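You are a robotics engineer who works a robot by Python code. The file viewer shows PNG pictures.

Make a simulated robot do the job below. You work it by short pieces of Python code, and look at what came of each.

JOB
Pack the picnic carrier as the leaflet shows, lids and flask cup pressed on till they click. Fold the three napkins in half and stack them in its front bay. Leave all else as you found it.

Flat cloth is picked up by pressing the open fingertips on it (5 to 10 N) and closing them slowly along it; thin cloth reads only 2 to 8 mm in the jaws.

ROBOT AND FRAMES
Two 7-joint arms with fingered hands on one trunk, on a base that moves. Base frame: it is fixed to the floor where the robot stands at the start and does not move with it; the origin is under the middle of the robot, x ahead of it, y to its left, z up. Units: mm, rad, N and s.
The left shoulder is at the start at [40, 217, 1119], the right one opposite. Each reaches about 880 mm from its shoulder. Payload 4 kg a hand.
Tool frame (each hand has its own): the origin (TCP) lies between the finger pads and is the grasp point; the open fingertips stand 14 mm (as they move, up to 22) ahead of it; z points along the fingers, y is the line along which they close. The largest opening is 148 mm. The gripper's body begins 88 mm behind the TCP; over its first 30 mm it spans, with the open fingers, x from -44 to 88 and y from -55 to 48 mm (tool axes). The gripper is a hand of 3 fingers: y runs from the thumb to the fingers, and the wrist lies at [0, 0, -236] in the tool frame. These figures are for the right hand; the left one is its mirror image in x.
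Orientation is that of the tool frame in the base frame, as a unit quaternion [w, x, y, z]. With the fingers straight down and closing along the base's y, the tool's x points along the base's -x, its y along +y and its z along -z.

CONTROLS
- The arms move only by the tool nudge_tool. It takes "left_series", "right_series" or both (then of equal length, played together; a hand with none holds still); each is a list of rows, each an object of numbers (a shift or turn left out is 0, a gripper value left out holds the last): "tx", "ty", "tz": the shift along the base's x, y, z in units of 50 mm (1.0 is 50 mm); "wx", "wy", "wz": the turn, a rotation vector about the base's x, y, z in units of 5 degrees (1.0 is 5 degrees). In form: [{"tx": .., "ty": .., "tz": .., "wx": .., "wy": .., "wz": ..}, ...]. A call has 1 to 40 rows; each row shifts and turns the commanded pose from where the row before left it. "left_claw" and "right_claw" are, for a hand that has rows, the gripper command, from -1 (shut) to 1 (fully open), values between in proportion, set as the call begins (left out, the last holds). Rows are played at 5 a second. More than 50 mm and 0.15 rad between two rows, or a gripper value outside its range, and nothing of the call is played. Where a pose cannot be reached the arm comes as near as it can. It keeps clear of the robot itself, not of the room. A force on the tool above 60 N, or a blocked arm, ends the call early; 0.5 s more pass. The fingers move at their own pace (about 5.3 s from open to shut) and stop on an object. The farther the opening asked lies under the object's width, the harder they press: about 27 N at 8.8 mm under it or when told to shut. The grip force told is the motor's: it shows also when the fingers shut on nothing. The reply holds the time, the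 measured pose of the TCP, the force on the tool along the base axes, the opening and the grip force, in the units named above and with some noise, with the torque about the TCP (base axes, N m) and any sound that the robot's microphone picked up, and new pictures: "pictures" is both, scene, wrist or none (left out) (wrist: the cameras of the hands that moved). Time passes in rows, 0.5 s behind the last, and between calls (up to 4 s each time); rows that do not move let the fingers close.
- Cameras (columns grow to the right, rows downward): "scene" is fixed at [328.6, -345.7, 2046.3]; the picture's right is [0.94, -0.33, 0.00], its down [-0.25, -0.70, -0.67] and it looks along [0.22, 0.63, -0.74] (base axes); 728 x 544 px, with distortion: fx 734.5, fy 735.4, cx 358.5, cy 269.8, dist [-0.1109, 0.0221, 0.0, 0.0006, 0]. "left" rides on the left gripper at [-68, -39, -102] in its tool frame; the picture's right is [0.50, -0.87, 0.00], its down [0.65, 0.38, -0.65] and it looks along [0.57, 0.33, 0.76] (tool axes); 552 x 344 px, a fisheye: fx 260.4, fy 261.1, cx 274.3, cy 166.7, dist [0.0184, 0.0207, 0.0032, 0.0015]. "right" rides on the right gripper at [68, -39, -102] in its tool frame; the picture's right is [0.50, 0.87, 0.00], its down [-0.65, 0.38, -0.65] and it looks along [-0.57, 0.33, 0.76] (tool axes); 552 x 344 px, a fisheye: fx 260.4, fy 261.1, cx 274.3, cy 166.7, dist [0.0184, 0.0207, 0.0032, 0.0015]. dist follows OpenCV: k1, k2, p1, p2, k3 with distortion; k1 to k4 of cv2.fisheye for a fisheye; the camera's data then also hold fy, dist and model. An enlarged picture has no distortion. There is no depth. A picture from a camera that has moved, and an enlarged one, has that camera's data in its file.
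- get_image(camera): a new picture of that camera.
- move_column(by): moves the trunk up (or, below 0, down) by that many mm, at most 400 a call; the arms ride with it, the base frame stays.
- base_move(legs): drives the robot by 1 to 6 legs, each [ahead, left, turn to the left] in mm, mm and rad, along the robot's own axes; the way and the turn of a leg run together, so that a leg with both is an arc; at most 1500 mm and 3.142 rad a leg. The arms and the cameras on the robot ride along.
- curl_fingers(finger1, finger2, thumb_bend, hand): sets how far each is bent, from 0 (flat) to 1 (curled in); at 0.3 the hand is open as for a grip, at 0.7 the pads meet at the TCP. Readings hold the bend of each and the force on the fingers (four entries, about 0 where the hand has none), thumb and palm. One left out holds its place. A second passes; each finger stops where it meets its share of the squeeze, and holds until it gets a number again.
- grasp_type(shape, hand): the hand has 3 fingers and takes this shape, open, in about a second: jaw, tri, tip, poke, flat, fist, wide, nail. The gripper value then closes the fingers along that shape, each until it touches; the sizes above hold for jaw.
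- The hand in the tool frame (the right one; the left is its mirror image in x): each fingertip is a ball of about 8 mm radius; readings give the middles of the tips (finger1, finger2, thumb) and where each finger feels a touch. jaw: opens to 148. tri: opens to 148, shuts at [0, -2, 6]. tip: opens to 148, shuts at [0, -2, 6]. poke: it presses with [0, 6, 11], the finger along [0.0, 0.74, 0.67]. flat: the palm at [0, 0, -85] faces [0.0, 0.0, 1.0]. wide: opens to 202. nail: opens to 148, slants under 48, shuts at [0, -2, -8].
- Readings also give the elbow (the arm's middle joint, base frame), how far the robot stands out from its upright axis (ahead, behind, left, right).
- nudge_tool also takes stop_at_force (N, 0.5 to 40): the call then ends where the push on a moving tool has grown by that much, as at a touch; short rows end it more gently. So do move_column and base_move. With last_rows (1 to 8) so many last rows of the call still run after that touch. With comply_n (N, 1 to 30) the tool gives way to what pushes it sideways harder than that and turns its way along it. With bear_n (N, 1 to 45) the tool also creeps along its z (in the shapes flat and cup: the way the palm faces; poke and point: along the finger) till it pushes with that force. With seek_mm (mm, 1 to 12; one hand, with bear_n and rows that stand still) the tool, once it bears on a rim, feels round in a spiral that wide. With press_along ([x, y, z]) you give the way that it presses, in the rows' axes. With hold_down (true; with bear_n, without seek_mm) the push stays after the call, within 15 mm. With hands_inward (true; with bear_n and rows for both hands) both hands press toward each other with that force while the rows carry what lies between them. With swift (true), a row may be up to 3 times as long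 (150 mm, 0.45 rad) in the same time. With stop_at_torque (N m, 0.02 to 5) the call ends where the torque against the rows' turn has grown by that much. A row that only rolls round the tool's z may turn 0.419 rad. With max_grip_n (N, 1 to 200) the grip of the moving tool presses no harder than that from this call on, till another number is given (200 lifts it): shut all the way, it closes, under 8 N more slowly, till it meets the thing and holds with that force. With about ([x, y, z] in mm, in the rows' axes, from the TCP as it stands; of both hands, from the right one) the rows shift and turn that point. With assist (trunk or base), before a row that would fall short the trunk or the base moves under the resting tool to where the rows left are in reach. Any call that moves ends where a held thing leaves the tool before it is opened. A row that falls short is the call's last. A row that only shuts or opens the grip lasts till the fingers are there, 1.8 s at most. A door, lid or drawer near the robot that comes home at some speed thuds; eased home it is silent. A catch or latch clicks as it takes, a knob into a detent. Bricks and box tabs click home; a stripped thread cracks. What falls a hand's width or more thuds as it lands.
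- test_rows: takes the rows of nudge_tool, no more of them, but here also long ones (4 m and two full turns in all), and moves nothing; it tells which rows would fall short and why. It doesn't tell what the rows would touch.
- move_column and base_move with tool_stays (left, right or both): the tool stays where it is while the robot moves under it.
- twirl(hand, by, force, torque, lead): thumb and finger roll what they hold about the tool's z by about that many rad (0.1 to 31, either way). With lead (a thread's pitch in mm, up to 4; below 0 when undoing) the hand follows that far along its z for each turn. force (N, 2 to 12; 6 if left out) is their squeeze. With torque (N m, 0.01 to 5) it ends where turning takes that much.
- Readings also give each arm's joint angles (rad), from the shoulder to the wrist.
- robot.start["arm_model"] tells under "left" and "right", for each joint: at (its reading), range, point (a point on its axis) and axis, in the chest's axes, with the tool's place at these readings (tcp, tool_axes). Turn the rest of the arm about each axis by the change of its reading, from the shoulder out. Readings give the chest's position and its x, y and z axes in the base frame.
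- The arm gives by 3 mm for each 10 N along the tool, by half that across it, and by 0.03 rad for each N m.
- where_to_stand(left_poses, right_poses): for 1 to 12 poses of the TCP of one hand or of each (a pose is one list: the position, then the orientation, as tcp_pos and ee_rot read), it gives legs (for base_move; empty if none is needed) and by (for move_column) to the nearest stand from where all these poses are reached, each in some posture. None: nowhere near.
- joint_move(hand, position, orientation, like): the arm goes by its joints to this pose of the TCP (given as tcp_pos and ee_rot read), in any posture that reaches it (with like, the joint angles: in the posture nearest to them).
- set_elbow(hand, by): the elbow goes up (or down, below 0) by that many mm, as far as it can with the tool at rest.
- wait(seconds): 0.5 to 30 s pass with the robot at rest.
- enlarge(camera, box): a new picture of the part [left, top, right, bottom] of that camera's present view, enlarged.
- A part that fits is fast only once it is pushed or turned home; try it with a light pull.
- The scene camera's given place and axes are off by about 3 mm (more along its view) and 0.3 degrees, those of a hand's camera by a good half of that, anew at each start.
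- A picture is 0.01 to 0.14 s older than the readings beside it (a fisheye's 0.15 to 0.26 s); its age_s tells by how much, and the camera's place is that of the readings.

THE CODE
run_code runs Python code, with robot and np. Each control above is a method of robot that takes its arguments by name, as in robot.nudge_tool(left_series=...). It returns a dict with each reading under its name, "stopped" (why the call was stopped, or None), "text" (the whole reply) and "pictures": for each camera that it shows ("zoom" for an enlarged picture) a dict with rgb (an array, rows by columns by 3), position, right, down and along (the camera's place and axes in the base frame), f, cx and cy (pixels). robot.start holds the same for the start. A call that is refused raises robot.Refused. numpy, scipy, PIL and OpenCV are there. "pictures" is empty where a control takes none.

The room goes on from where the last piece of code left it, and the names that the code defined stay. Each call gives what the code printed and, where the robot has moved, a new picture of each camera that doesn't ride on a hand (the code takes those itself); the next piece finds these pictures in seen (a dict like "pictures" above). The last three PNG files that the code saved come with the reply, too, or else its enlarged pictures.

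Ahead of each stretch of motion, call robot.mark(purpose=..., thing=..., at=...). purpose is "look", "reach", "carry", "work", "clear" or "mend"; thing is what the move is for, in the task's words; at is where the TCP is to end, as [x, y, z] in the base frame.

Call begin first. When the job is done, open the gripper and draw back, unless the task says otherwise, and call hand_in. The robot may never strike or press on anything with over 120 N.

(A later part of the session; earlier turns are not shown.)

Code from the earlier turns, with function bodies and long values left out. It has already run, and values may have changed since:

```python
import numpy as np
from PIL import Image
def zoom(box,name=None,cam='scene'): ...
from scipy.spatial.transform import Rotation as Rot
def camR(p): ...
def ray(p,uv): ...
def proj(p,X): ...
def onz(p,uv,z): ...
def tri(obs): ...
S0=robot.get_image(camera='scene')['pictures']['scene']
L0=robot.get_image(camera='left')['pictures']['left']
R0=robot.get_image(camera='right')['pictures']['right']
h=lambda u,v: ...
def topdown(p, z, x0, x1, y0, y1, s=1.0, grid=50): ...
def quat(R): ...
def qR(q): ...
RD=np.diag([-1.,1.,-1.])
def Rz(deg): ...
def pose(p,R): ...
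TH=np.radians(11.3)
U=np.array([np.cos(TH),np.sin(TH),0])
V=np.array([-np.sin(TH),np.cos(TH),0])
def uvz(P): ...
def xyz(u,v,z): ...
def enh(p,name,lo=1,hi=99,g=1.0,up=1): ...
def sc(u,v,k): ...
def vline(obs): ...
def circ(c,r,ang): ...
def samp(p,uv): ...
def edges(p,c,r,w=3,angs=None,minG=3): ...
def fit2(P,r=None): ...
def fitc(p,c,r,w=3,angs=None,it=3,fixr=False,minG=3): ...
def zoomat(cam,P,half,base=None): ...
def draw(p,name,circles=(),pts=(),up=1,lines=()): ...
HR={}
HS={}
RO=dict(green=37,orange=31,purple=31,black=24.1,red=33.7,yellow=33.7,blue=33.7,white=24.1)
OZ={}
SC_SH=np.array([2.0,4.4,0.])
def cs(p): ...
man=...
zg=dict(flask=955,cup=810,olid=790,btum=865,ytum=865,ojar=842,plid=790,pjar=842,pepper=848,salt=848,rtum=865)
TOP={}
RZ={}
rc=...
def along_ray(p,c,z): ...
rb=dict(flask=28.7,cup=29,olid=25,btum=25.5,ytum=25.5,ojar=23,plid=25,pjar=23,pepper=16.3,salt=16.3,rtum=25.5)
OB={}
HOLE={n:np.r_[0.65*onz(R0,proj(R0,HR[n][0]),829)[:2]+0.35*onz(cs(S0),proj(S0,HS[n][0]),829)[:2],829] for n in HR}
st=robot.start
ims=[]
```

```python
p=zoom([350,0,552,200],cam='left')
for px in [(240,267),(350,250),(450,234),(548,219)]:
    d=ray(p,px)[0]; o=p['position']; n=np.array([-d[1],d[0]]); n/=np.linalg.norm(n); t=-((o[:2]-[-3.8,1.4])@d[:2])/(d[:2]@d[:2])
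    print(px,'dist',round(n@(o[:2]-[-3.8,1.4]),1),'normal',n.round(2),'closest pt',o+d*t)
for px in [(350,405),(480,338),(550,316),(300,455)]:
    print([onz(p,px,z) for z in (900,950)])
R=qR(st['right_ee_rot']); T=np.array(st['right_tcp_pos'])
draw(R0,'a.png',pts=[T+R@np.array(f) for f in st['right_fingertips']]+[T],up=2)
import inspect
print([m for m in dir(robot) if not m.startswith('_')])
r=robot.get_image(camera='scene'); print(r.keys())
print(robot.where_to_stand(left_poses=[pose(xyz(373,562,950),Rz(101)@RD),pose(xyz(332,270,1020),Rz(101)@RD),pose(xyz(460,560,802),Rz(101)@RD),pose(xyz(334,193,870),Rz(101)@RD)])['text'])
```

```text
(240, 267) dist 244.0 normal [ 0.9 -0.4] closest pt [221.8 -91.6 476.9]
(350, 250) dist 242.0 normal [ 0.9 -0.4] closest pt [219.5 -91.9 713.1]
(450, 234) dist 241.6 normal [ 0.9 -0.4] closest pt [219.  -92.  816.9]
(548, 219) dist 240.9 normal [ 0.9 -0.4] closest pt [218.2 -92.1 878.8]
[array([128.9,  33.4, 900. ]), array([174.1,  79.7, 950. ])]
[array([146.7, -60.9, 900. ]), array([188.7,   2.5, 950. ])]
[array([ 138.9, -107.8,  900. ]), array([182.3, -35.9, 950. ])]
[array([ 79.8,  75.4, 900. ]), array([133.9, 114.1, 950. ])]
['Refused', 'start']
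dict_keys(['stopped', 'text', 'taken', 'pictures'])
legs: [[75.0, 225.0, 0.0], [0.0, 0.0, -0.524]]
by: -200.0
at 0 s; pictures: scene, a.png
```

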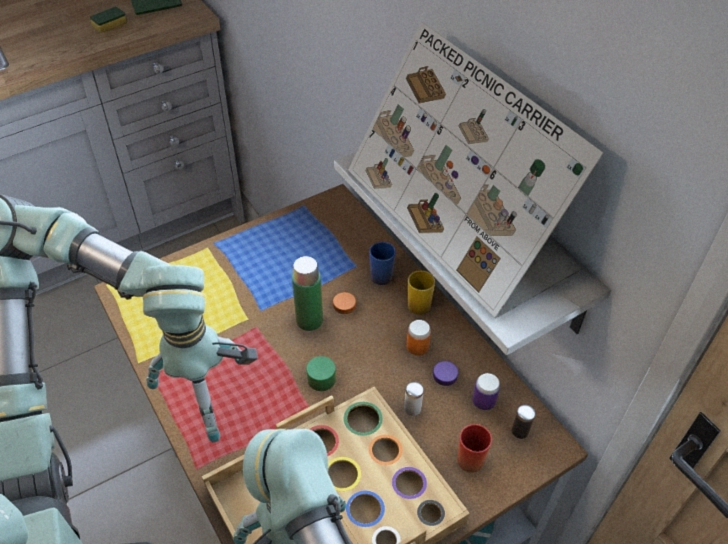

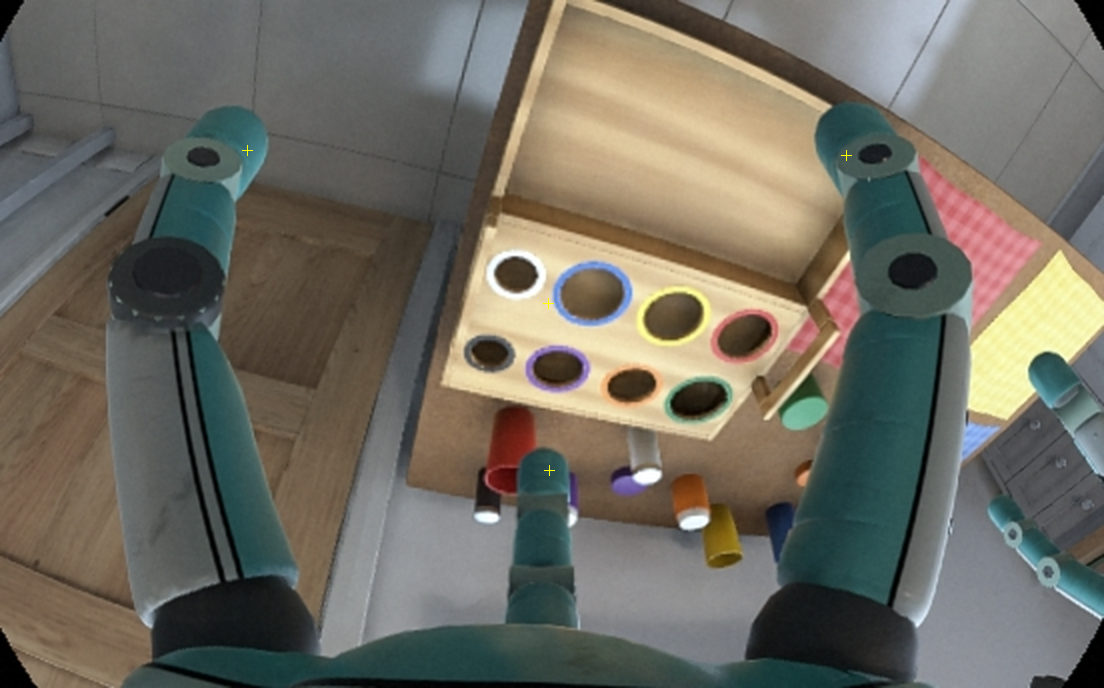

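```python
from scipy.spatial.transform import Slerp
ZUP=np.array([0,0,1.])
def G(az,t=0,roll=0):
    a=U*np.cos(np.radians(az))+V*np.sin(np.radians(az)); t=np.radians(t)
    z=np.sin(t)*a-np.cos(t)*ZUP; y=-(np.cos(t)*a+np.sin(t)*ZUP); x=np.cross(y,z)
    return np.c_[x,y,z]@Rz(roll)
ST=dict(robot.start)
def cur(hand): return np.array(ST[hand+'_tcp_pos'],float), qR(ST[hand+'_ee_rot'])
def torows(seq):
    rows=[]
    for (p0,R0_),(p1,R1) in zip(seq[:-1],seq[1:]):
        d=(p1-p0)/50; w=np.degrees(Rot.from_matrix(R1@R0_.T).as_rotvec())/5
        rows.append(dict(tx=float(d[0]),ty=float(d[1]),tz=float(d[2]),wx=float(w[0]),wy=float(w[1]),wz=float(w[2])))
    return rows
def path(wps,vmax=40,wmax=0.125,blend=30,n=None,acc=14,endv=0):
    """wps: list of (p,R); corners rounded; eased start and end"""
    P=[np.array(w[0],float) for w in wps]; Rs=Rot.from_matrix(np.array([w[1] for w in wps]))
    K=len(P)-1
    seg=np.array([max(np.linalg.norm(P[i+1]-P[i]),(Rs[i+1]*Rs[i].inv()).magnitude()*vmax/wmax,1e-3) for i in range(K)])
    S=np.r_[0,np.cumsum(seg)]; sl=Slerp(S,Rs); PA=np.array(P)
    lin=lambda s:np.array([np.interp(s,S,PA[:,k]) for k in range(3)])
    bl=blend if hasattr(blend,'__len__') else [blend]*(K-1)
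    def at(s):
        for i in range(1,K):
            b=min(bl[i-1],seg[i-1]/2 if i>1 else seg[0]*0.9,seg[i]/2 if i<K-1 else seg[i]*0.9)
            if b>0 and abs(s-S[i])<b:
                t=(s-S[i]+b)/(2*b); p=(1-t)**2*lin(S[i]-b)+2*t*(1-t)*P[i]+t*t*lin(S[i]+b)
                r0,r1,r2=sl(S[i]-b),Rs[i],sl(min(S[i]+b,S[-1]))
                r=Rot.from_rotvec((1-t)**2*(r0*r1.inv()).as_rotvec()+t*t*(r2*r1.inv()).as_rotvec())*r1
                return p,r.as_matrix()
        return lin(s),sl(min(max(s,0),S[-1])).as_matrix()
    L=S[-1]; m=1
    prof=lambda m:np.array([min(vmax,acc*(i+0.7),endv+acc*0.7*(m-i-0.4)) for i in range(m)])
    while prof(m).sum()<L: m+=1
    if n: m=max(m,n)
    v=prof(m); s=np.r_[0,np.cumsum(v)]*L/v.sum()
    return [at(x) for x in s]
def robT(x,y,hd): 
    T=np.eye(4); T[:3,:3]=Rz(np.degrees(hd)); T[:2,3]=x,y; return T
PIN=np.array([0,17,13.])
def pinch(u,v,z,az,t):
    R=G(az,t); return xyz(u,v,z)-R@PIN, R
def vtest(stand,hand,wps,dz=0):
    T=robT(*ST['robot x, y, heading'])@np.linalg.inv(robT(*stand))
    seq=[cur(hand)]+[(T[:3,:3]@p+T[:3,3]-[0,0,dz],T[:3,:3]@R) for p,R in wps]
    return robot.test_rows(**{hand+'_series':torows(seq)})['text']
stand=(*xyz(-265,200,0)[:2],TH-np.radians(45)); print(stand)
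seqA=[(xyz(373,562,1010),G(-60)),(xyz(373,562,958),G(-60)),(xyz(373,562,1060),G(-60)),(xyz(332,270,1060),G(-60)),(xyz(332,270,965),G(-60)),(xyz(322,416,825),G(-30)),(xyz(332,270,1020),G(-30))]
seqB=[(xyz(332,270,1020),G(-30)),pinch(536,383,840,5,40),pinch(334,193,890,30,40),pinch(334,193,845,30,40),pinch(577,204,840,0,40),pinch(335,115,845,10,40)]
seqC=[(xyz(332,270,1020),G(-30)),(xyz(460,560,802),G(0)),(xyz(334,193,870),G(0)),pinch(544,293,788,-20,25),pinch(594,110,840,-10,40),pinch(336,48,845,0,40),pinch(244,47,845,0,40),pinch(575,590,850,20,40),pinch(600,473,850,10,40)]
for s in (seqA,seqB,seqC): print(vtest(stand,'left',s)); print()
```

```text
(np.float64(5.947886636644), np.float64(144.1972034850554), np.float64(-0.588175957922089))
every row is in reach
left fingertips at the last pose, as now bent (base frame): [[308.0, 531.0, 1016.0], [345.0, 394.0, 1015.0], [446.0, 494.0, 1015.0]]

every row is in reach
left fingertips at the last pose, as now bent (base frame): [[407.0, 387.0, 836.0], [524.0, 306.0, 836.0], [519.0, 424.0, 915.0]]

left hand would fall short: row 8 (row 8: joint 3, 5 at its end (1 is at the shoulder); short by 454.0 mm and 0.262 rad; another posture of the arm reaches the last pose; with assist the robot looks for a place from which the rows are in reach)
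left fingertips at the last pose, as now bent (base frame): [[340.0, 828.0, 841.0], [457.0, 746.0, 841.0], [453.0, 864.0, 920.0]]
at 0 s; pictures: scene
```

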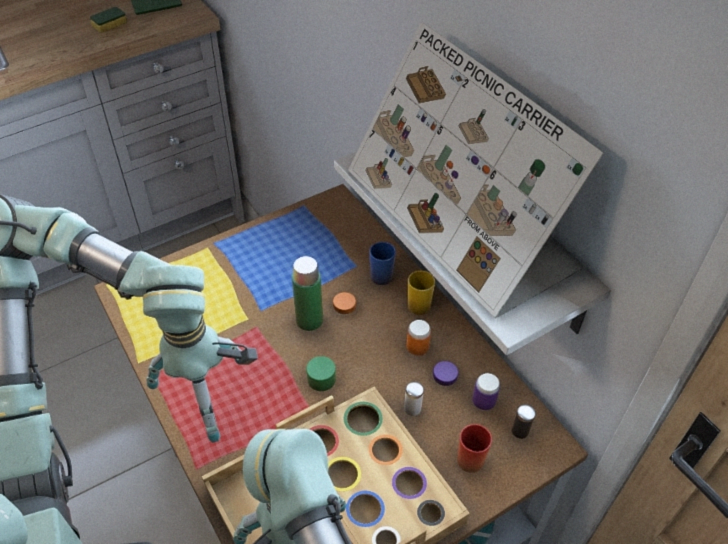

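```python
def show(r,hands=('left',)):
    print('t',r.get('time_s'),'stopped:',r['stopped'])
    for hd in hands:
        p=np.array(r[hd+'_tcp_pos']); R=qR(r[hd+'_ee_rot'])
        print(hd,'uvz',uvz(p),'F',r[hd+'_contact_force'],'T',r[hd+'_ft_torque'],'w',r[hd+'_grip_width'],'gf',r[hd+'_grasp_force'],'bend',r[hd+'_bend'],'ff',r[hd+'_finger forces'])
        print('  tips',r[hd+'_fingertips'],'q',r[hd+'_joint angles'],'elbow',uvz(r[hd+'_elbow']))
    known=set(robot.start.keys())
    ex={k:v for k,v in r.items() if k not in known and k not in('taken',)}
    if ex: print('  extra',ex)
def upd(r,hands=('left',),quiet=False):
    for k,v in r.items():
        if k not in('pictures',): ST[k]=v
    if not quiet: show(r,hands)
    return r
def legto(x,y,hd):
    x0,y0,h0=ST['robot x, y, heading']; dh=hd-h0; d=Rz(-np.degrees(h0+dh/2))[:2,:2]@np.array([x-x0,y-y0])/np.sinc(dh/2/np.pi)
    return [float(d[0]),float(d[1]),float(dh)]
lg=legto(*stand); print(lg)
robot.mark(purpose='reach',thing='flask',at=[450,242,1073])
r=upd(robot.base_move(legs=[lg]),('left','right')); print(r['text'])
print(uvz([*r['robot x, y, heading'][:2],0]))
```

```text
[-32.39137195900724, 141.56971122420407, -0.590175957922089]
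t 2.2 stopped: None
left uvz [ 190.8  211.1 1073.7] F [0.0, -0.1, -0.2] T [0.01, 0.01, 0.0] w 147.8 gf 0.1 bend [0.3, 0.3, 0.3] ff [0.1, 0.1, 0.0, 0.1, 0.0, 0.1]
  tips [[-71.4, 40.7, 6.5], [70.4, 40.6, 6.1], [0.2, -81.8, 6.1]] q [-0.126, 2.189, 0.459, 2.225, -1.429, 1.703, -1.3] elbow [ 165.2  490.1 1336. ]
right uvz [  32.5  -46.7 1079.5] F [0.1, -0.2, -0.1] T [0.04, 0.0, -0.01] w 147.8 gf 0.1 bend [0.3, 0.3, 0.3] ff [0.1, 0.1, 0.1, 0.1, 0.0, 0.0]
  tips [[70.5, 40.6, 6.3], [-70.9, 41.5, 6.9], [0.5, -82.5, 5.9]] q [1.932, 0.143, -1.353, 1.745, -1.936, 2.19, 2.484] elbow [-162.  -238.9 1254. ]
time_s: 2.2
left_tcp_pos: [450.7, 244.4, 1073.7]
left_ee_rot: [-0.002, 0.29, 0.957, 0.001]
left_contact_force: [0.0, -0.1, -0.2]
left_ft_torque: [0.01, 0.01, 0.0]
left_grip_width: 147.8
left_grasp_force: 0.1
left_shape: jaw
left_bend: [0.3, 0.3, 0.3]
left_finger forces: [0.1, 0.1, 0.0, 0.1, 0.0, 0.1]
left_fingertips: [[-71.4, 40.7, 6.5], [70.4, 40.6, 6.1], [0.2, -81.8, 6.1]]
left_joint angles: [-0.126, 2.189, 0.459, 2.225, -1.429, 1.703, -1.3]
left_elbow: [371.0, 513.0, 1336.0]
right_tcp_pos: [346.0, -39.4, 1079.5]
right_ee_rot: [-0.003, 0.291, 0.957, 0.001]
right_contact_force: [0.1, -0.2, -0.1]
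right_ft_torque: [0.04, 0.0, -0.01]
right_grip_width: 147.8
right_grasp_force: 0.1
right_shape: jaw
right_bend: [0.3, 0.3, 0.3]
right_finger forces: [0.1, 0.1, 0.1, 0.1, 0.0, 0.0]
right_fingertips: [[70.5, 40.6, 6.3], [-70.9, 41.5, 6.9], [0.5, -82.5, 5.9]]
right_joint angles: [1.932, 0.143, -1.353, 1.745, -1.936, 2.19, 2.484]
right_elbow: [193.0, -266.0, 1254.0]
trunk travel left (down, up): [-289.0, 217.0]
robot x, y, heading: [8.9, 144.7, -0.589]
stands out: [460.0, 280.0, 590.0, 300.0]
chest position: [14.0, 142.7, 1117.9]
chest axes: [[0.8313, -0.5558, -0.0035], [0.5558, 0.8313, -0.0006], [0.0033, -0.0014, 1.0]]
[-262.   199.9    0. ]
at 2 s; pictures: scene
```

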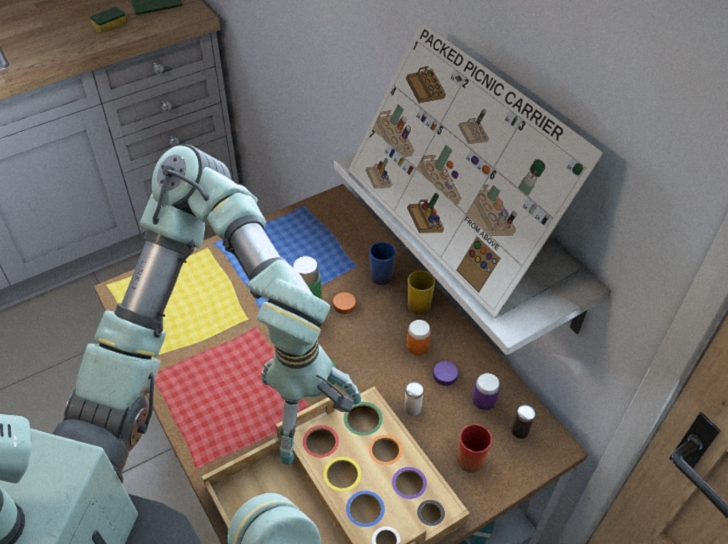

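```python
def pic(c): return robot.get_image(camera=c)['pictures'][c]
L1=pic('left'); R1=pic('right')
hc=lambda:[(HOLE[n],RO[n]) for n in HOLE]
draw(L1,'a.png',hc(),up=2); draw(R1,'b.png',hc()+[OB[n] for n in OB],up=2)
def visible(p,P,m=10):
    uv=proj(p,P)[0]; H,W=p['rgb'].shape[:2]; return m<uv[0]<W-m and m<uv[1]<H-m
def fitring(p,n,c0=None,search=5):
    c0=np.array(HOLE[n] if c0 is None else c0,float); ang=np.radians(np.arange(0,360,6)); best=None
    for dx in np.arange(-search,search+.1,1):
        for dy in np.arange(-search,search+.1,1):
            c=c0+[dx,dy,0]; s=0
            a=samp(p,proj(p,circ(c,RO[n]-.8,ang))); b=samp(p,proj(p,circ(c,RO[n]+.8,ang)))
            a2=samp(p,proj(p,circ(c,RO[n]-5.2,ang))); b2=samp(p,proj(p,circ(c,RO[n]-7,ang)))
            s=np.minimum(np.linalg.norm(a-b,axis=1),40).mean()+np.minimum(np.linalg.norm(a2-b2,axis=1),40).mean()
            if best is None or s>best[0]: best=(s,c)
    return fitc(p,best[1],RO[n],w=1.5,it=2)
OBS=[]
for cam,b in (('left',L1),('right',R1)):
    for n in HOLE:
        if visible(b,HOLE[n]):
            p=zoomat(cam,HOLE[n],40,b); c,rr,q,E=fitring(p,n); print(cam,n,(c-HOLE[n]).round(2),round(rr-RO[n],2),round(q,2),len(E))
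            OBS.append((cam,n,p,c,rr,q,E,cur(cam)))
Zc=cs(zoom([190,370,480,544])); draw(Zc,'c.png',hc(),up=1.6)
```

```text
left green [3.6 1.6 0. ] -0.04 1.0 90
left red [3.3 1.5 0. ] 0.02 1.0 90
left yellow [2.8 1.3 0. ] -0.06 1.0 74
right green [-4.1  0.7  0. ] -0.55 0.44 45
right orange [-2.5  1.9  0. ] 0.03 0.73 66
right purple [-2.6  1.8  0. ] 0.18 1.0 90
right black [-2.5  1.7  0. ] 0.12 0.91 90
right red [-2.9  2.6  0. ] -0.26 0.78 58
right yellow [-2.   1.2  0. ] -0.76 0.58 76
right blue [-2.6  1.7  0. ] 0.14 1.0 90
right white [-2.4  1.8  0. ] 0.0 0.93 90
at 2 s; pictures: a.png, b.png, c.png
```

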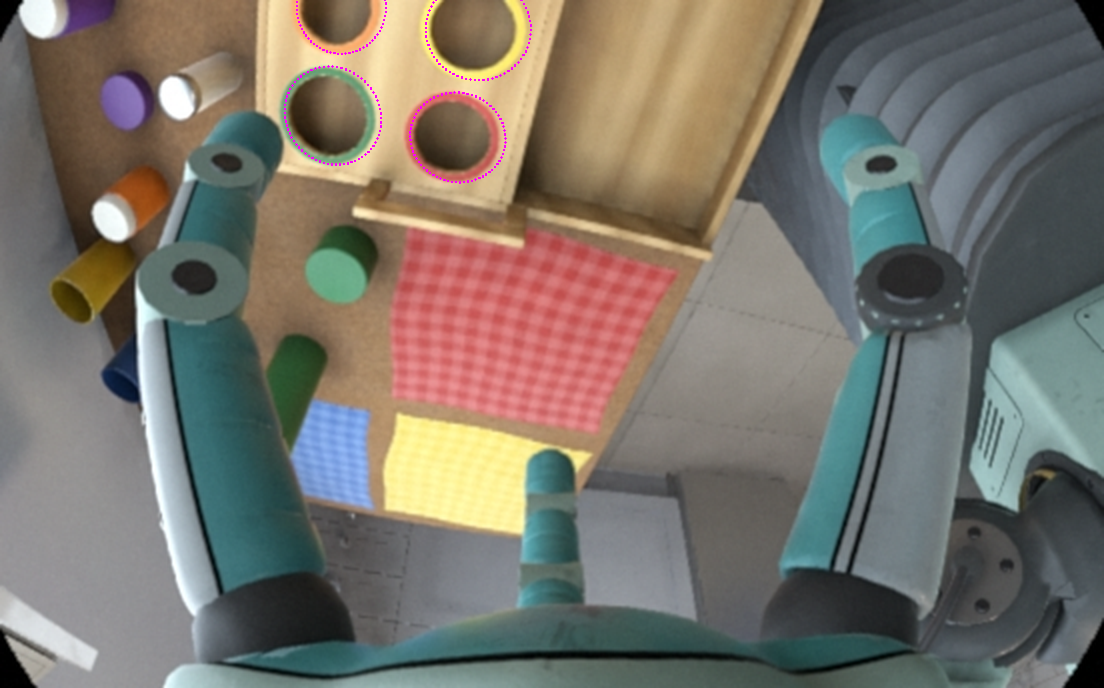

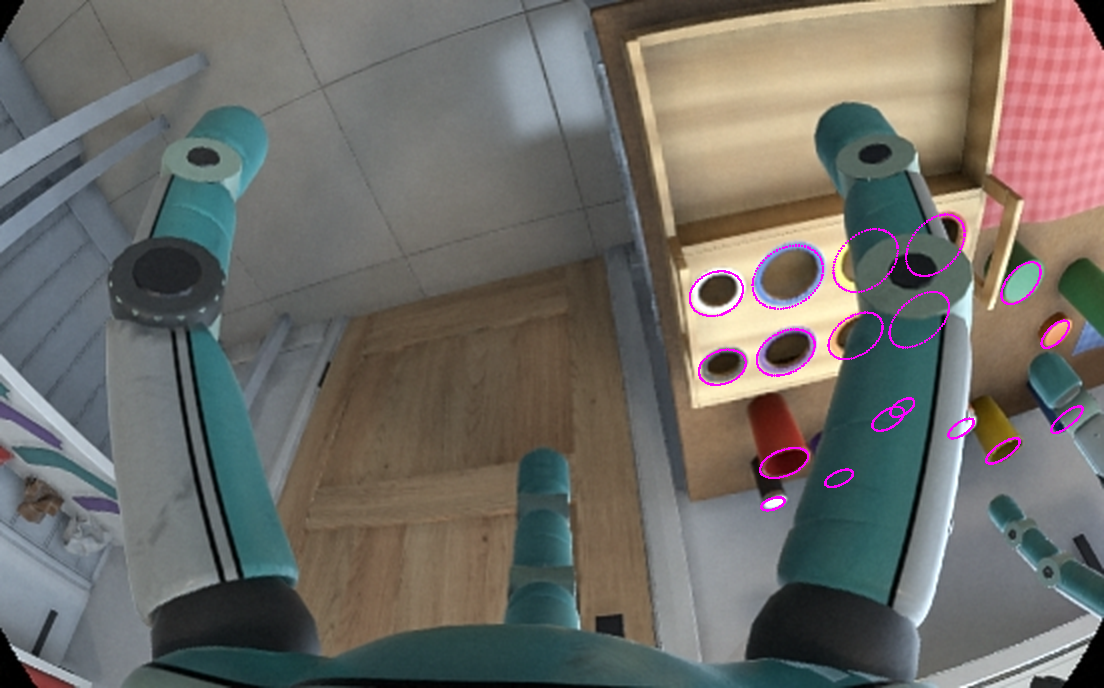

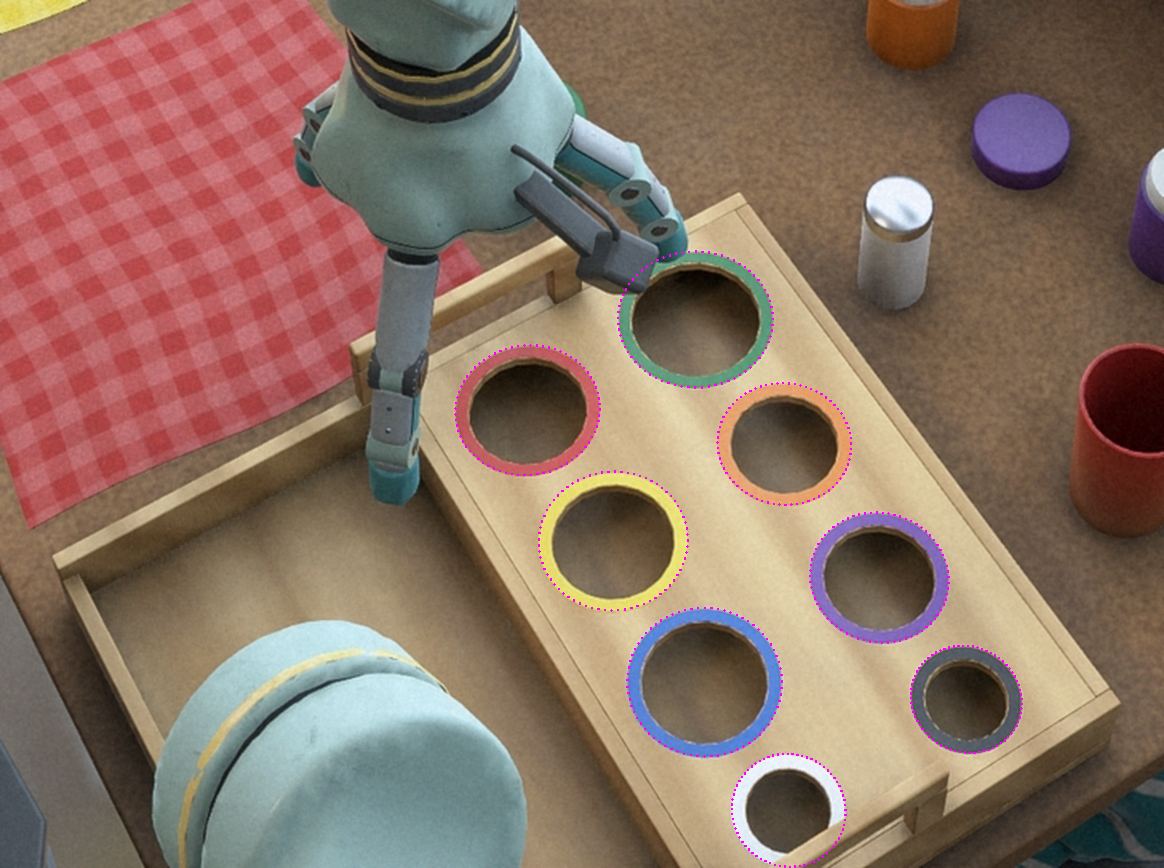

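```python
Za=zoom([0,280,70,344],cam='left'); enh(Za,'a.png',up=1.5)
Zb=cs(zoom([290,130,430,260]))
Zd=zoom([160,70,370,160],cam='left'); enh(Zd,'b.png',up=2)
Ze=zoom([440,280,552,344],cam='right'); enh(Ze,'c.png',up=2)
print(Za['rgb'].shape,Zd['rgb'].shape,Ze['rgb'].shape)
print(tri([(L1,h(97,652)),(Zb,(257,128))]), tri([(L1,h(92,670)),(Zb,(257,158))]))
```

```text
(552, 552, 3) (552, 552, 3) (552, 552, 3)
(array([ 658.5,  716. , 1130.3]), [1.8, 1.8]) (array([ 644.5,  674.6, 1149.1]), [1.0, 1.0])
at 2 s; pictures: a.png, b.png, c.png
```

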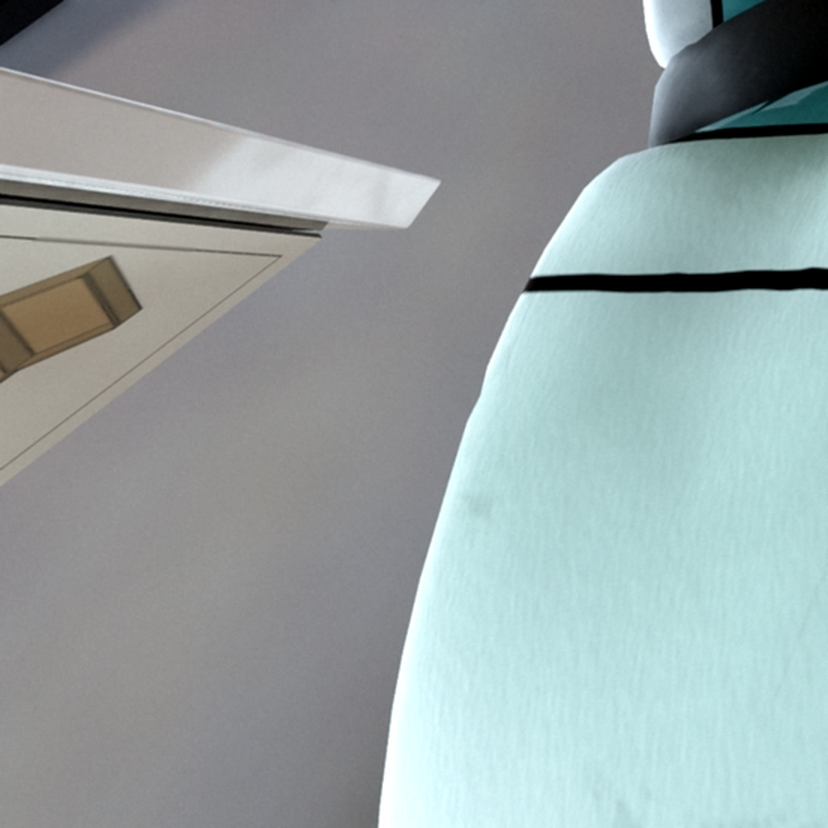

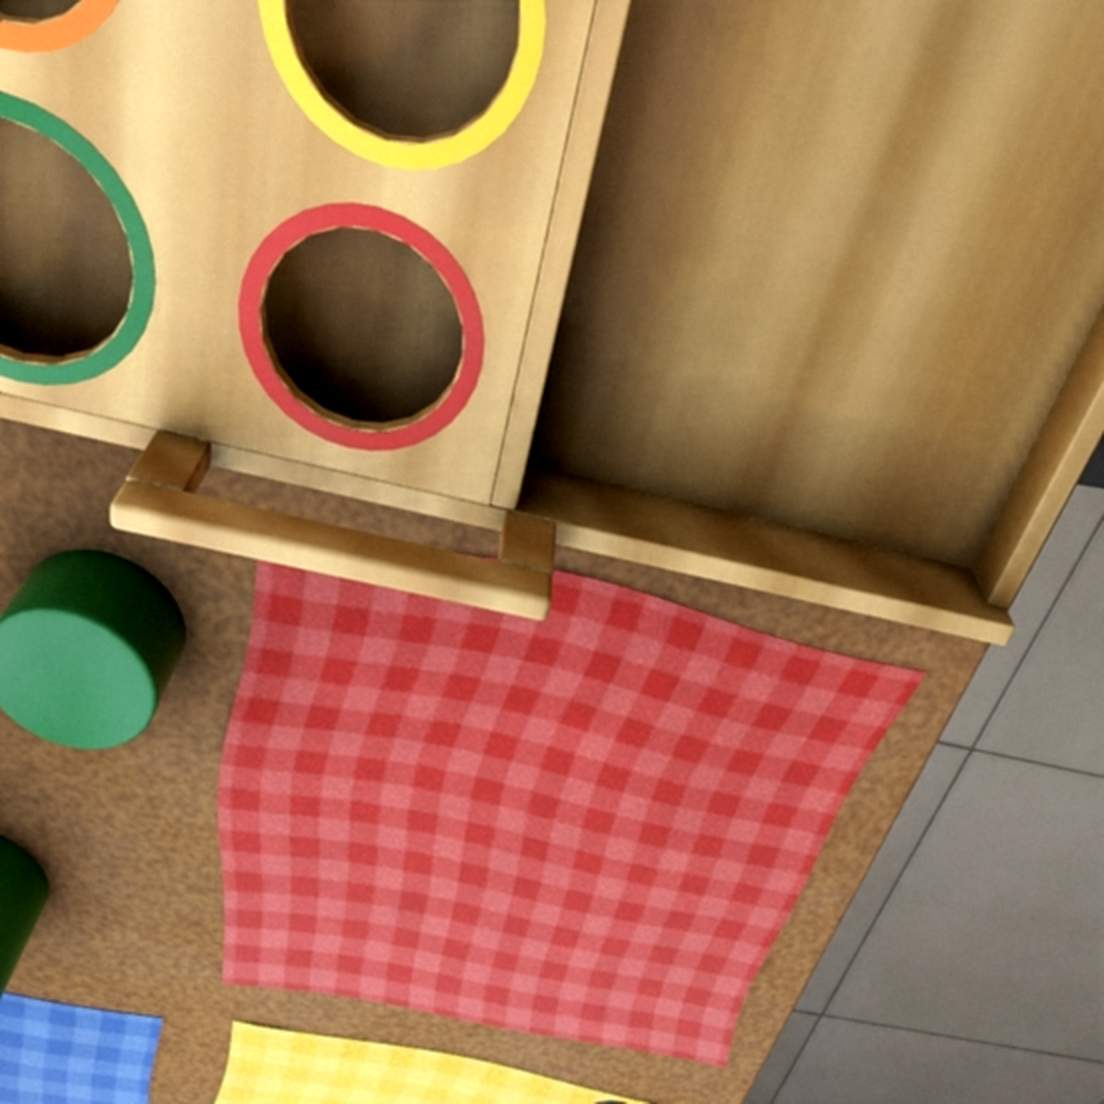

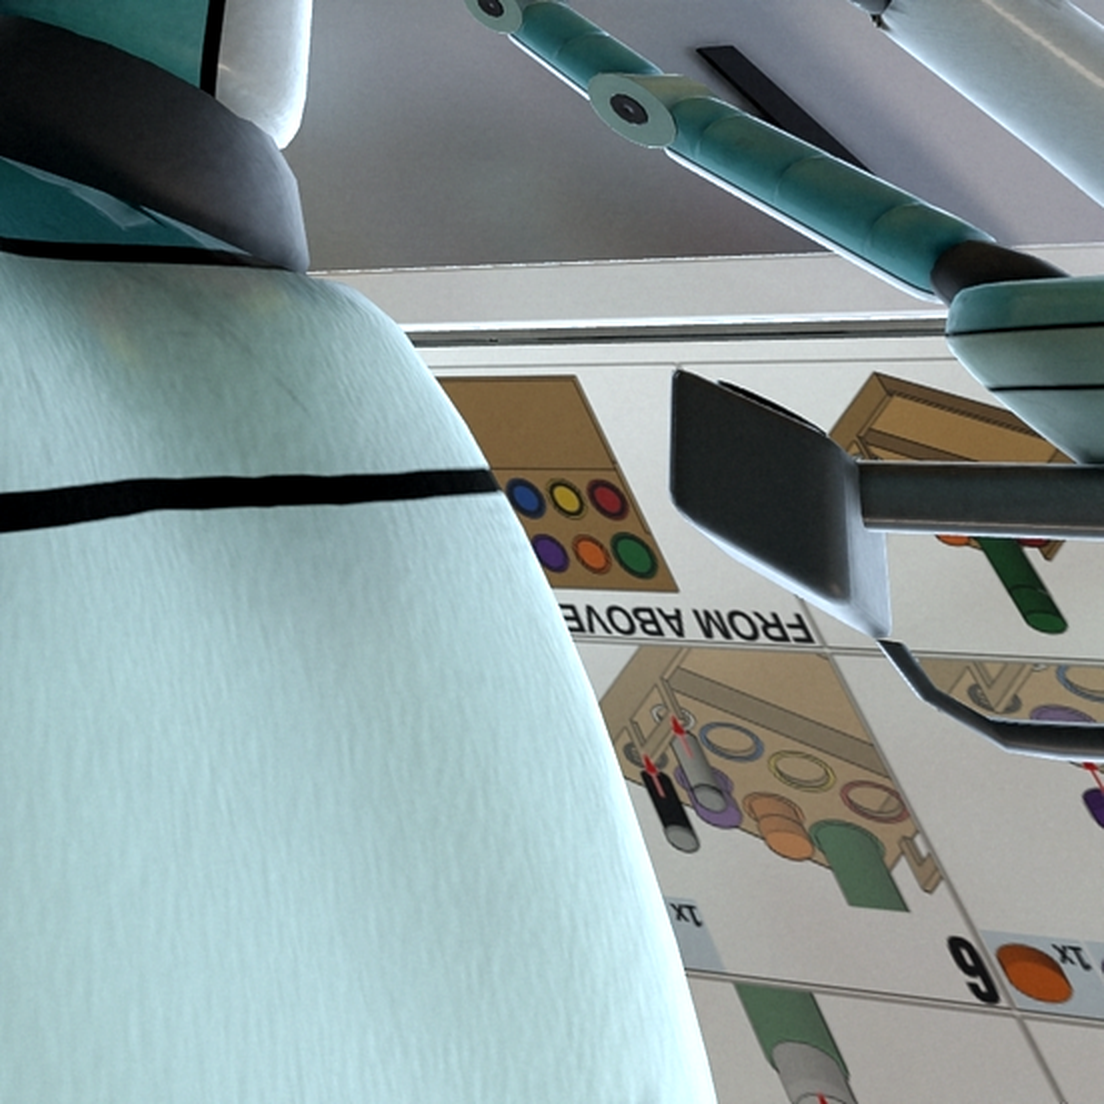

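```python
for a,b in (((440,182),(257,160)),((408,228),(257,128))):
    X,res=tri([(Za,sc(*a,1.5)),(Zb,b)]); print('shelf',uvz(X),res)
for nm,a,b in (('handle far top',(112,520),(585,232)),('handle near top',(546,615),(350,347)),('front-left corner',(1006,643),(53,556))):
    X,res=tri([(Zd,sc(*a,2)),(Zc,sc(*b,1.6))]); print(nm,uvz(X),res)
for nm,a in (('divider front/left',(518,507)),('deck edge',(492,503)),('front wall inner',(985,603)),('front wall outer',(1008,607)),('outer corner',(1006,643)),('divider far end',(630,2))):
    print(nm,uvz(onz(Zd,sc(*a,2),829)))
for nm,a in (('FL',(627,42)),('FL in',(641,47)),('BR',(692,407))):
    print(nm,uvz(onz(R1,h(*a),829)))
for z in (860,870,880): print(z,uvz(onz(Zc,sc(946,770,1.6),z)),uvz(onz(Zc,sc(350,347,1.6),z)))
print(uvz(onz(Zc,sc(1120,703,1.6),829)),uvz(onz(Zc,sc(740,193,1.6),829)),uvz(onz(Zc,sc(53,556,1.6),829)))
```

```text
shelf [ 474.6  611.4 1131.9] [1.6, 1.6]
shelf [ 475.2  612.7 1149.6] [1.1, 1.1]
handle far top [274.  268.3 955.8] [0.0, 0.0]
handle near top [177.5 323.4 861.7] [0.6, 0.6]
front-left corner [ 21.4 318.4 822. ] [0.3, 0.3]
divider front/left [191.  309.2 829. ]
deck edge [198.9 309.9 829. ]
front wall inner [ 38.6 303.  829. ]
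front wall outer [ 30.8 302.5 829. ]
outer corner [ 25.  315.1 829. ]
divider far end [193.2 176.3 829. ]
FL [ 22.4   8.8 829. ]
FL in [ 27.6  17.1 829. ]
BR [386.1  14.  829. ]
860 [301.9  17.6 860. ] [177.7 323.7 860. ]
870 [299.   14.6 870. ] [175.9 318.1 870. ]
880 [296.1  11.6 880. ] [174.  312.5 880. ]
[392.6  12.6 829. ] [387.7 319.2 829. ] [ 21.  314.3 829. ]
at 2 s; pictures: none, as the robot has not moved
```

```python
def claw(w): return float(np.clip(w/74-1,-1,1))
def move(hand,wps,w=None,test=True,quiet=False,pk={},start=None,**kw):
    seq=path([start or cur(hand)]+list(wps),**pk); rows=torows(seq)
    assert len(rows)<=40,len(rows)
    if test:
        t=robot.test_rows(**{hand+'_series':rows})['text']
        if not t.startswith('every row'): print('NOT MOVED:',t); return None
    if w is not None: kw[hand+'_claw']=claw(w)
    r=robot.nudge_tool(**{hand+'_series':rows},**kw); upd(r,(hand,),quiet)
    p,R=cur(hand); 
    if not quiet: print('  rows',len(rows),'err',p-wps[-1][0],np.degrees(Rot.from_matrix(R@wps[-1][1].T).as_rotvec()).round(2))
    return r
def grip(hand,w,n=1,**kw):
    return upd(robot.nudge_tool(**{hand+'_series':[dict(tx=0)]*n,hand+'_claw':claw(w)},**kw),(hand,))
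def mark(pu,th,at): robot.mark(purpose=pu,thing=th,at=[float(round(v,1)) for v in at])
f=OB['flask'][0]+[1.5,1.5,0]; Rg=G(-120)
tg=np.array([f[0],f[1],957.])
mark('reach','flask',tg)
r=move('left',[(tg+[0,0,75],Rg),(tg,Rg)],w=88,pk=dict(blend=35))
Lp=pic('left'); draw(Lp,'a.png',[(f,23),([f[0],f[1],923],28.7)],pts=[cur('left')[0]+cur('left')[1]@np.array(t) for t in ST['left_fingertips']],up=2)
Zs=cs(zoomat('scene',tg+[0,0,30],75)); draw(Zs,'b.png',[(f,23)],pts=[cur('left')[0]+cur('left')[1]@np.array(t) for t in ST['left_fingertips']],up=1.4)
```

```text
t 6.6 stopped: None
left uvz [373.8 564.5 957.6] F [0.1, -0.1, 0.0] T [0.01, 0.02, 0.0] w 88.5 gf 0.1 bend [0.47, 0.47, 0.47] ff [0.0, 0.1, 0.1, 0.0, 0.0, 0.0]
  tips [[-45.3, 26.7, 6.5], [45.1, 25.8, 5.4], [0.0, -52.5, 5.9]] q [0.78, 2.035, -1.025, 1.501, -1.745, 1.693, -2.29] elbow [  98.3  624.8 1230. ]
  extra {"left joints allow a turn about the tool's z of": [0.698, -5.76]}
  rows 16 err [-1.4  1.1  0.6] [0.  0.  0.1]
at 7 s; pictures: scene, a.png, b.png
```

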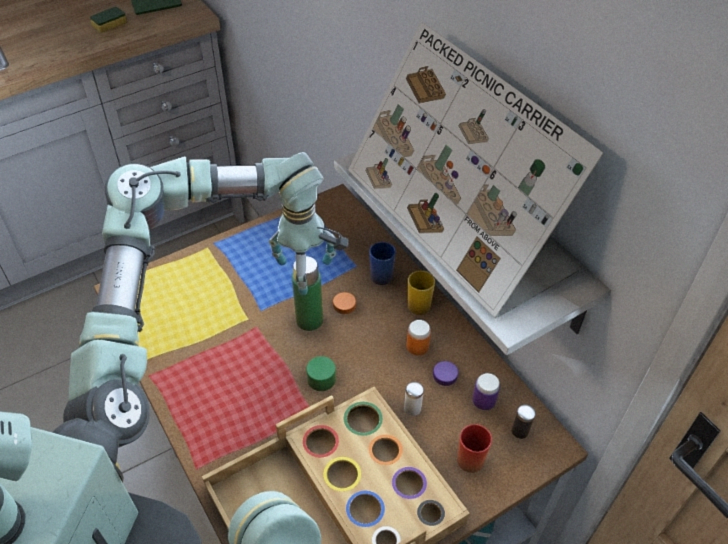

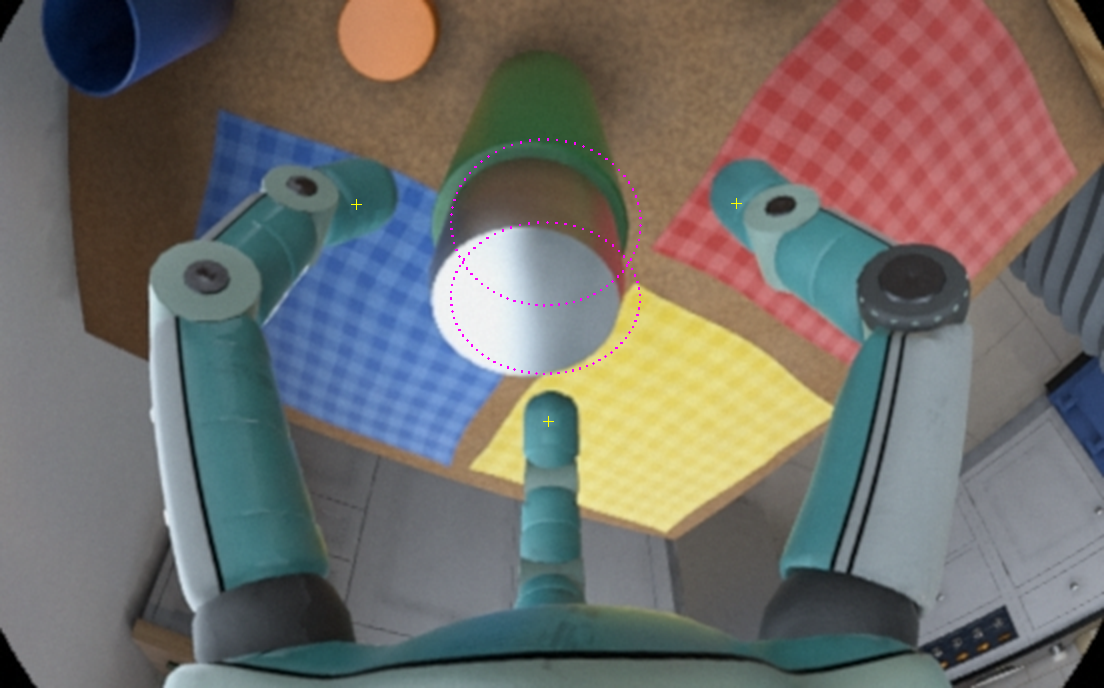

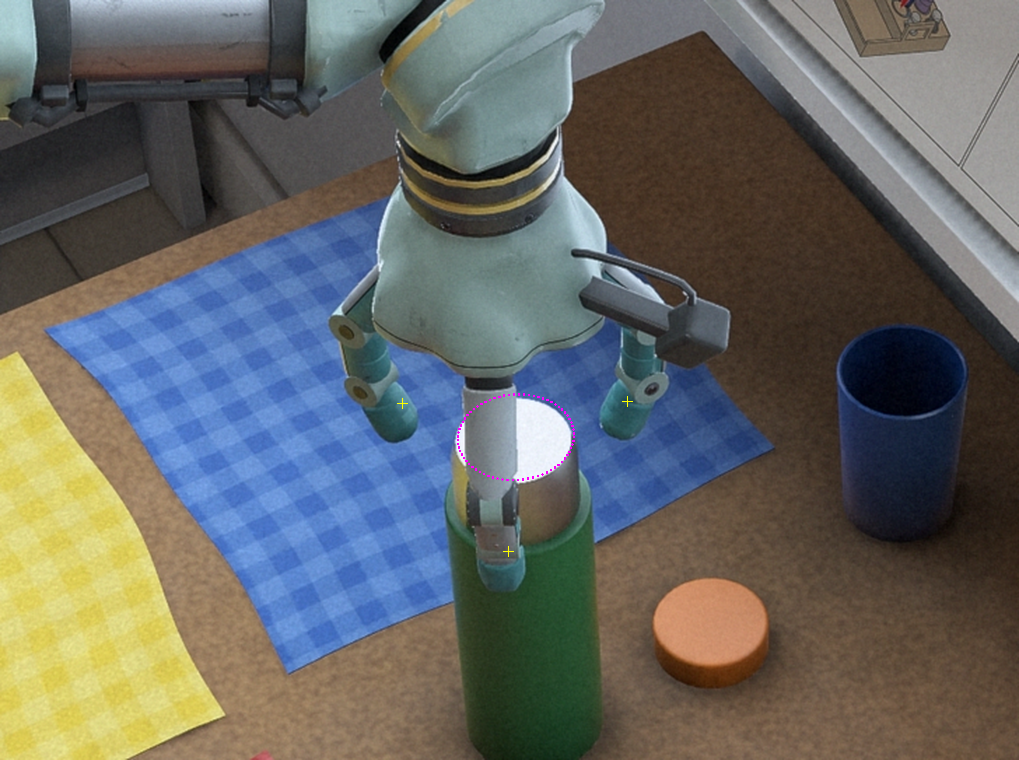

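```python
def search(p,c0,r,s=7,step=1,d=0.8,angs=None,cap=40):
    ang=np.radians(np.arange(0,360,6)) if angs is None else angs; best=None; c0=np.array(c0,float)
    for dx in np.arange(-s,s+.1,step):
        for dy in np.arange(-s,s+.1,step):
            c=c0+[dx,dy,0]
            a=samp(p,proj(p,circ(c,r-d,ang))); b=samp(p,proj(p,circ(c,r+d,ang)))
            v=np.minimum(np.linalg.norm(a-b,axis=1),cap).mean()
            if best is None or v>best[0]: best=(v,c)
    return best[1]
def findc(p,c0,r,s=7,angs=None,w=1.3,fixr=False): return fitc(p,search(p,c0,r,s,angs=angs),r,w=w,it=2,angs=angs,fixr=fixr)
p=zoomat('left',f,70,Lp); c,rr,q,E=findc(p,f,23); print(c,rr,q,'tool',cur('left')[1].T@(c-cur('left')[0]), 'vs OB',c-OB['flask'][0])
draw(p,'a.png',[(c,rr)],up=1.5)
p2=zoomat('left',OB['olid'][0],45,Lp); c2,rr2,q2,E=findc(p2,OB['olid'][0],24.5); print(c2,rr2,q2,c2-OB['olid'][0]); draw(p2,'b.png',[(c2,rr2)])
ps=cs(OZ['flask']); print(tri([(p,proj(p,c)),(ps,proj(ps,OB['flask'][0]))]))
# knuckles
Zs2=Zs
T,R=cur('left')
for nm,a,b in (('f1 knuckle',(205,275),(643,330)),('f1 joint2',(303,186),(652,388))):
    X,res=tri([(Lp,h(*a)),(Zs,sc(*b,1.4))]); X=R.T@(X-T); print(nm,X,np.hypot(*X[:2]),res)
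```

```text
[565.  629.7 960.7] 22.97379011579466 0.9777777777777777 tool [-3.   4.1 -3.1] vs OB [4.2 5.5 0. ]
[651.2 644.5 796.2] 25.087037259361875 0.9777777777777777 [5.3 5.3 0. ]
(array([562.2, 632.9, 953.1]), [1.5, 1.5])
f1 knuckle [-57.1  25.3 -40.6] 62.501789752033474 [5.2, 5.2]
f1 joint2 [-55.6  40.   13.3] 68.50844127114063 [0.7, 0.7]
at 7 s; pictures: a.png, b.png
```

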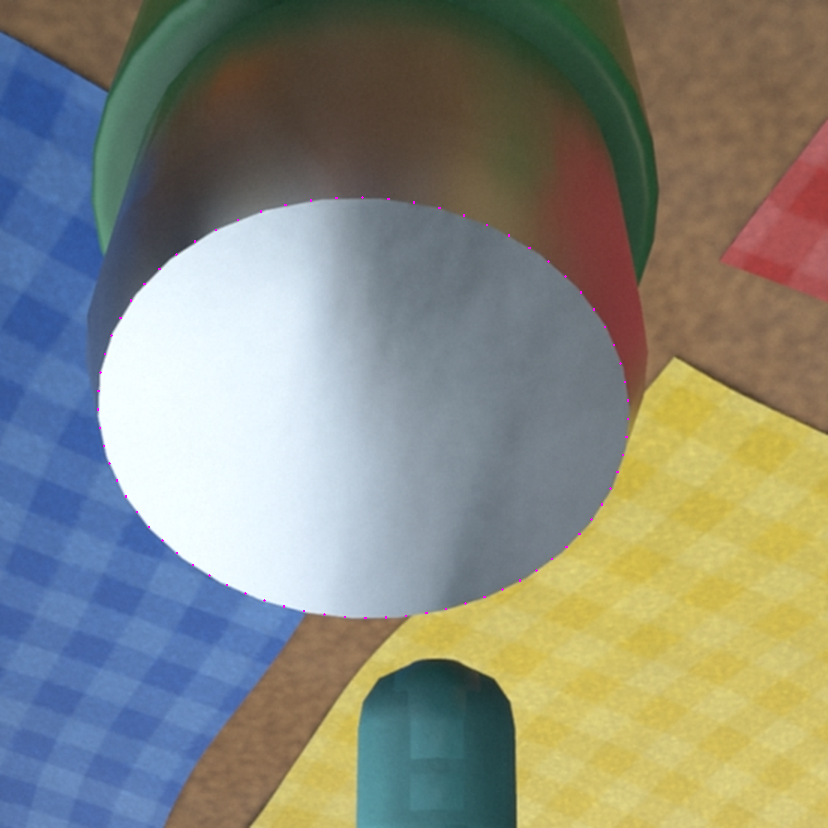

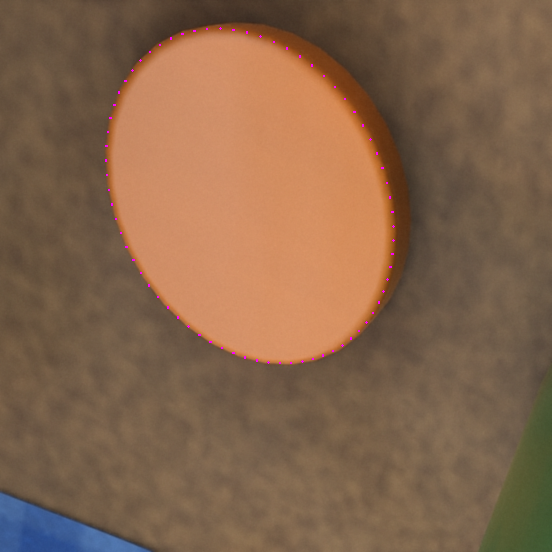

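```python
def row(d=(0,0,0),w=(0,0,0)): return dict(tx=float(d[0])/50,ty=float(d[1])/50,tz=float(d[2])/50,wx=float(w[0])/5,wy=float(w[1])/5,wz=float(w[2])/5)
T,R=cur('left'); d=np.array([3.8,2.7,-6.5])
mark('reach','flask',T+d)
r=upd(robot.nudge_tool(left_series=[row(d*0.6),row(d*0.4)]+[row()]*7,left_claw=-1))
def tipcirc(hand):
    t=np.array(ST[hand+'_fingertips']); A=2*(t[1:,:2]-t[0,:2]); b=(t[1:,:2]**2).sum(1)-(t[0,:2]**2).sum(); c=np.linalg.solve(A,b); return c,np.linalg.norm(t[0,:2]-c)
print(tipcirc('left')); print(r['text'])
Lp=pic('left'); p=zoomat('left',c,70,Lp); c,rr,q,E=findc(p,c,23,s=3); print(c,rr,q,'tool',cur('left')[1].T@(c-cur('left')[0]))
draw(Lp,'a.png',[(c,23)],pts=[cur('left')[0]+cur('left')[1]@np.array(t) for t in ST['left_fingertips']],up=2)
```

```text
t 9.0 stopped: None
left uvz [378.5 566.2 950.7] F [-0.2, -0.2, 0.0] T [0.03, -0.04, 0.01] w 40.3 gf 27.0 bend [0.58, 0.58, 0.6] ff [24.0, 24.4, 0.1, 0.0, 24.6, 0.0]
  tips [[-26.1, 15.1, 6.1], [25.1, 15.5, 6.1], [-0.2, -23.9, 4.9]] q [0.778, 2.019, -1.035, 1.48, -1.745, 1.681, -2.293] elbow [ 102.3  624.1 1226. ]
  extra {'left_mean force': [-0.05, -0.15, 0.28], 'left_touch': [[-22.2, 13.7, 6.2], [21.5, 14.0, 6.0], [0.8, -20.1, 6.3]], 'right_mean force': [0.09, 0.03, 0.27], "left joints allow a turn about the tool's z of": [0.698, -5.76]}
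(array([-0.4,  4.1]), np.float64(27.960023106026465))
time_s: 9.0
left_tcp_pos: [565.2, 629.4, 950.7]
left_ee_rot: [0.0, 0.162, 0.987, -0.001]
left_contact_force: [-0.2, -0.2, 0.0]
left_mean force: [-0.05, -0.15, 0.28]
left_ft_torque: [0.03, -0.04, 0.01]
left_grip_width: 40.3
left_grasp_force: 27.0
left_shape: jaw
left_bend: [0.58, 0.58, 0.6]
left_finger forces: [24.0, 24.4, 0.1, 0.0, 24.6, 0.0]
left_fingertips: [[-26.1, 15.1, 6.1], [25.1, 15.5, 6.1], [-0.2, -23.9, 4.9]]
left_touch: [[-22.2, 13.7, 6.2], [21.5, 14.0, 6.0], [0.8, -20.1, 6.3]]
left_joint angles: [0.778, 2.019, -1.035, 1.48, -1.745, 1.681, -2.293]
left_elbow: [283.0, 632.0, 1226.0]
right_tcp_pos: [346.8, -37.8, 1079.5]
right_ee_rot: [-0.002, 0.291, 0.957, 0.0]
right_contact_force: [0.1, 0.0, 0.2]
right_mean force: [0.09, 0.03, 0.27]
right_ft_torque: [0.03, -0.02, -0.01]
right_grip_width: 147.8
right_grasp_force: 0.1
right_shape: jaw
right_bend: [0.3, 0.3, 0.3]
right_finger forces: [0.0, 0.1, 0.1, 0.0, 0.0, 0.1]
right_fingertips: [[70.5, 40.6, 6.3], [-70.9, 41.5, 6.9], [0.5, -82.5, 5.9]]
right_joint angles: [1.93, 0.145, -1.354, 1.745, -1.936, 2.189, 2.48]
right_elbow: [193.0, -266.0, 1254.0]
left joints allow a turn about the tool's z of: [0.698, -5.76]
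trunk travel left (down, up): [-289.0, 217.0]
robot x, y, heading: [8.9, 144.8, -0.589]
stands out: [460.0, 280.0, 770.0, 290.0]
chest position: [14.8, 145.1, 1118.1]
chest axes: [[0.8313, -0.5558, -0.0028], [0.5558, 0.8313, -0.0028], [0.0039, 0.0007, 1.0]]
[566.1 630.3 960.7] 22.865732347529946 0.9666666666666667 tool [ -0.6   1.1 -10. ]
at 9 s; pictures: scene, a.png
```

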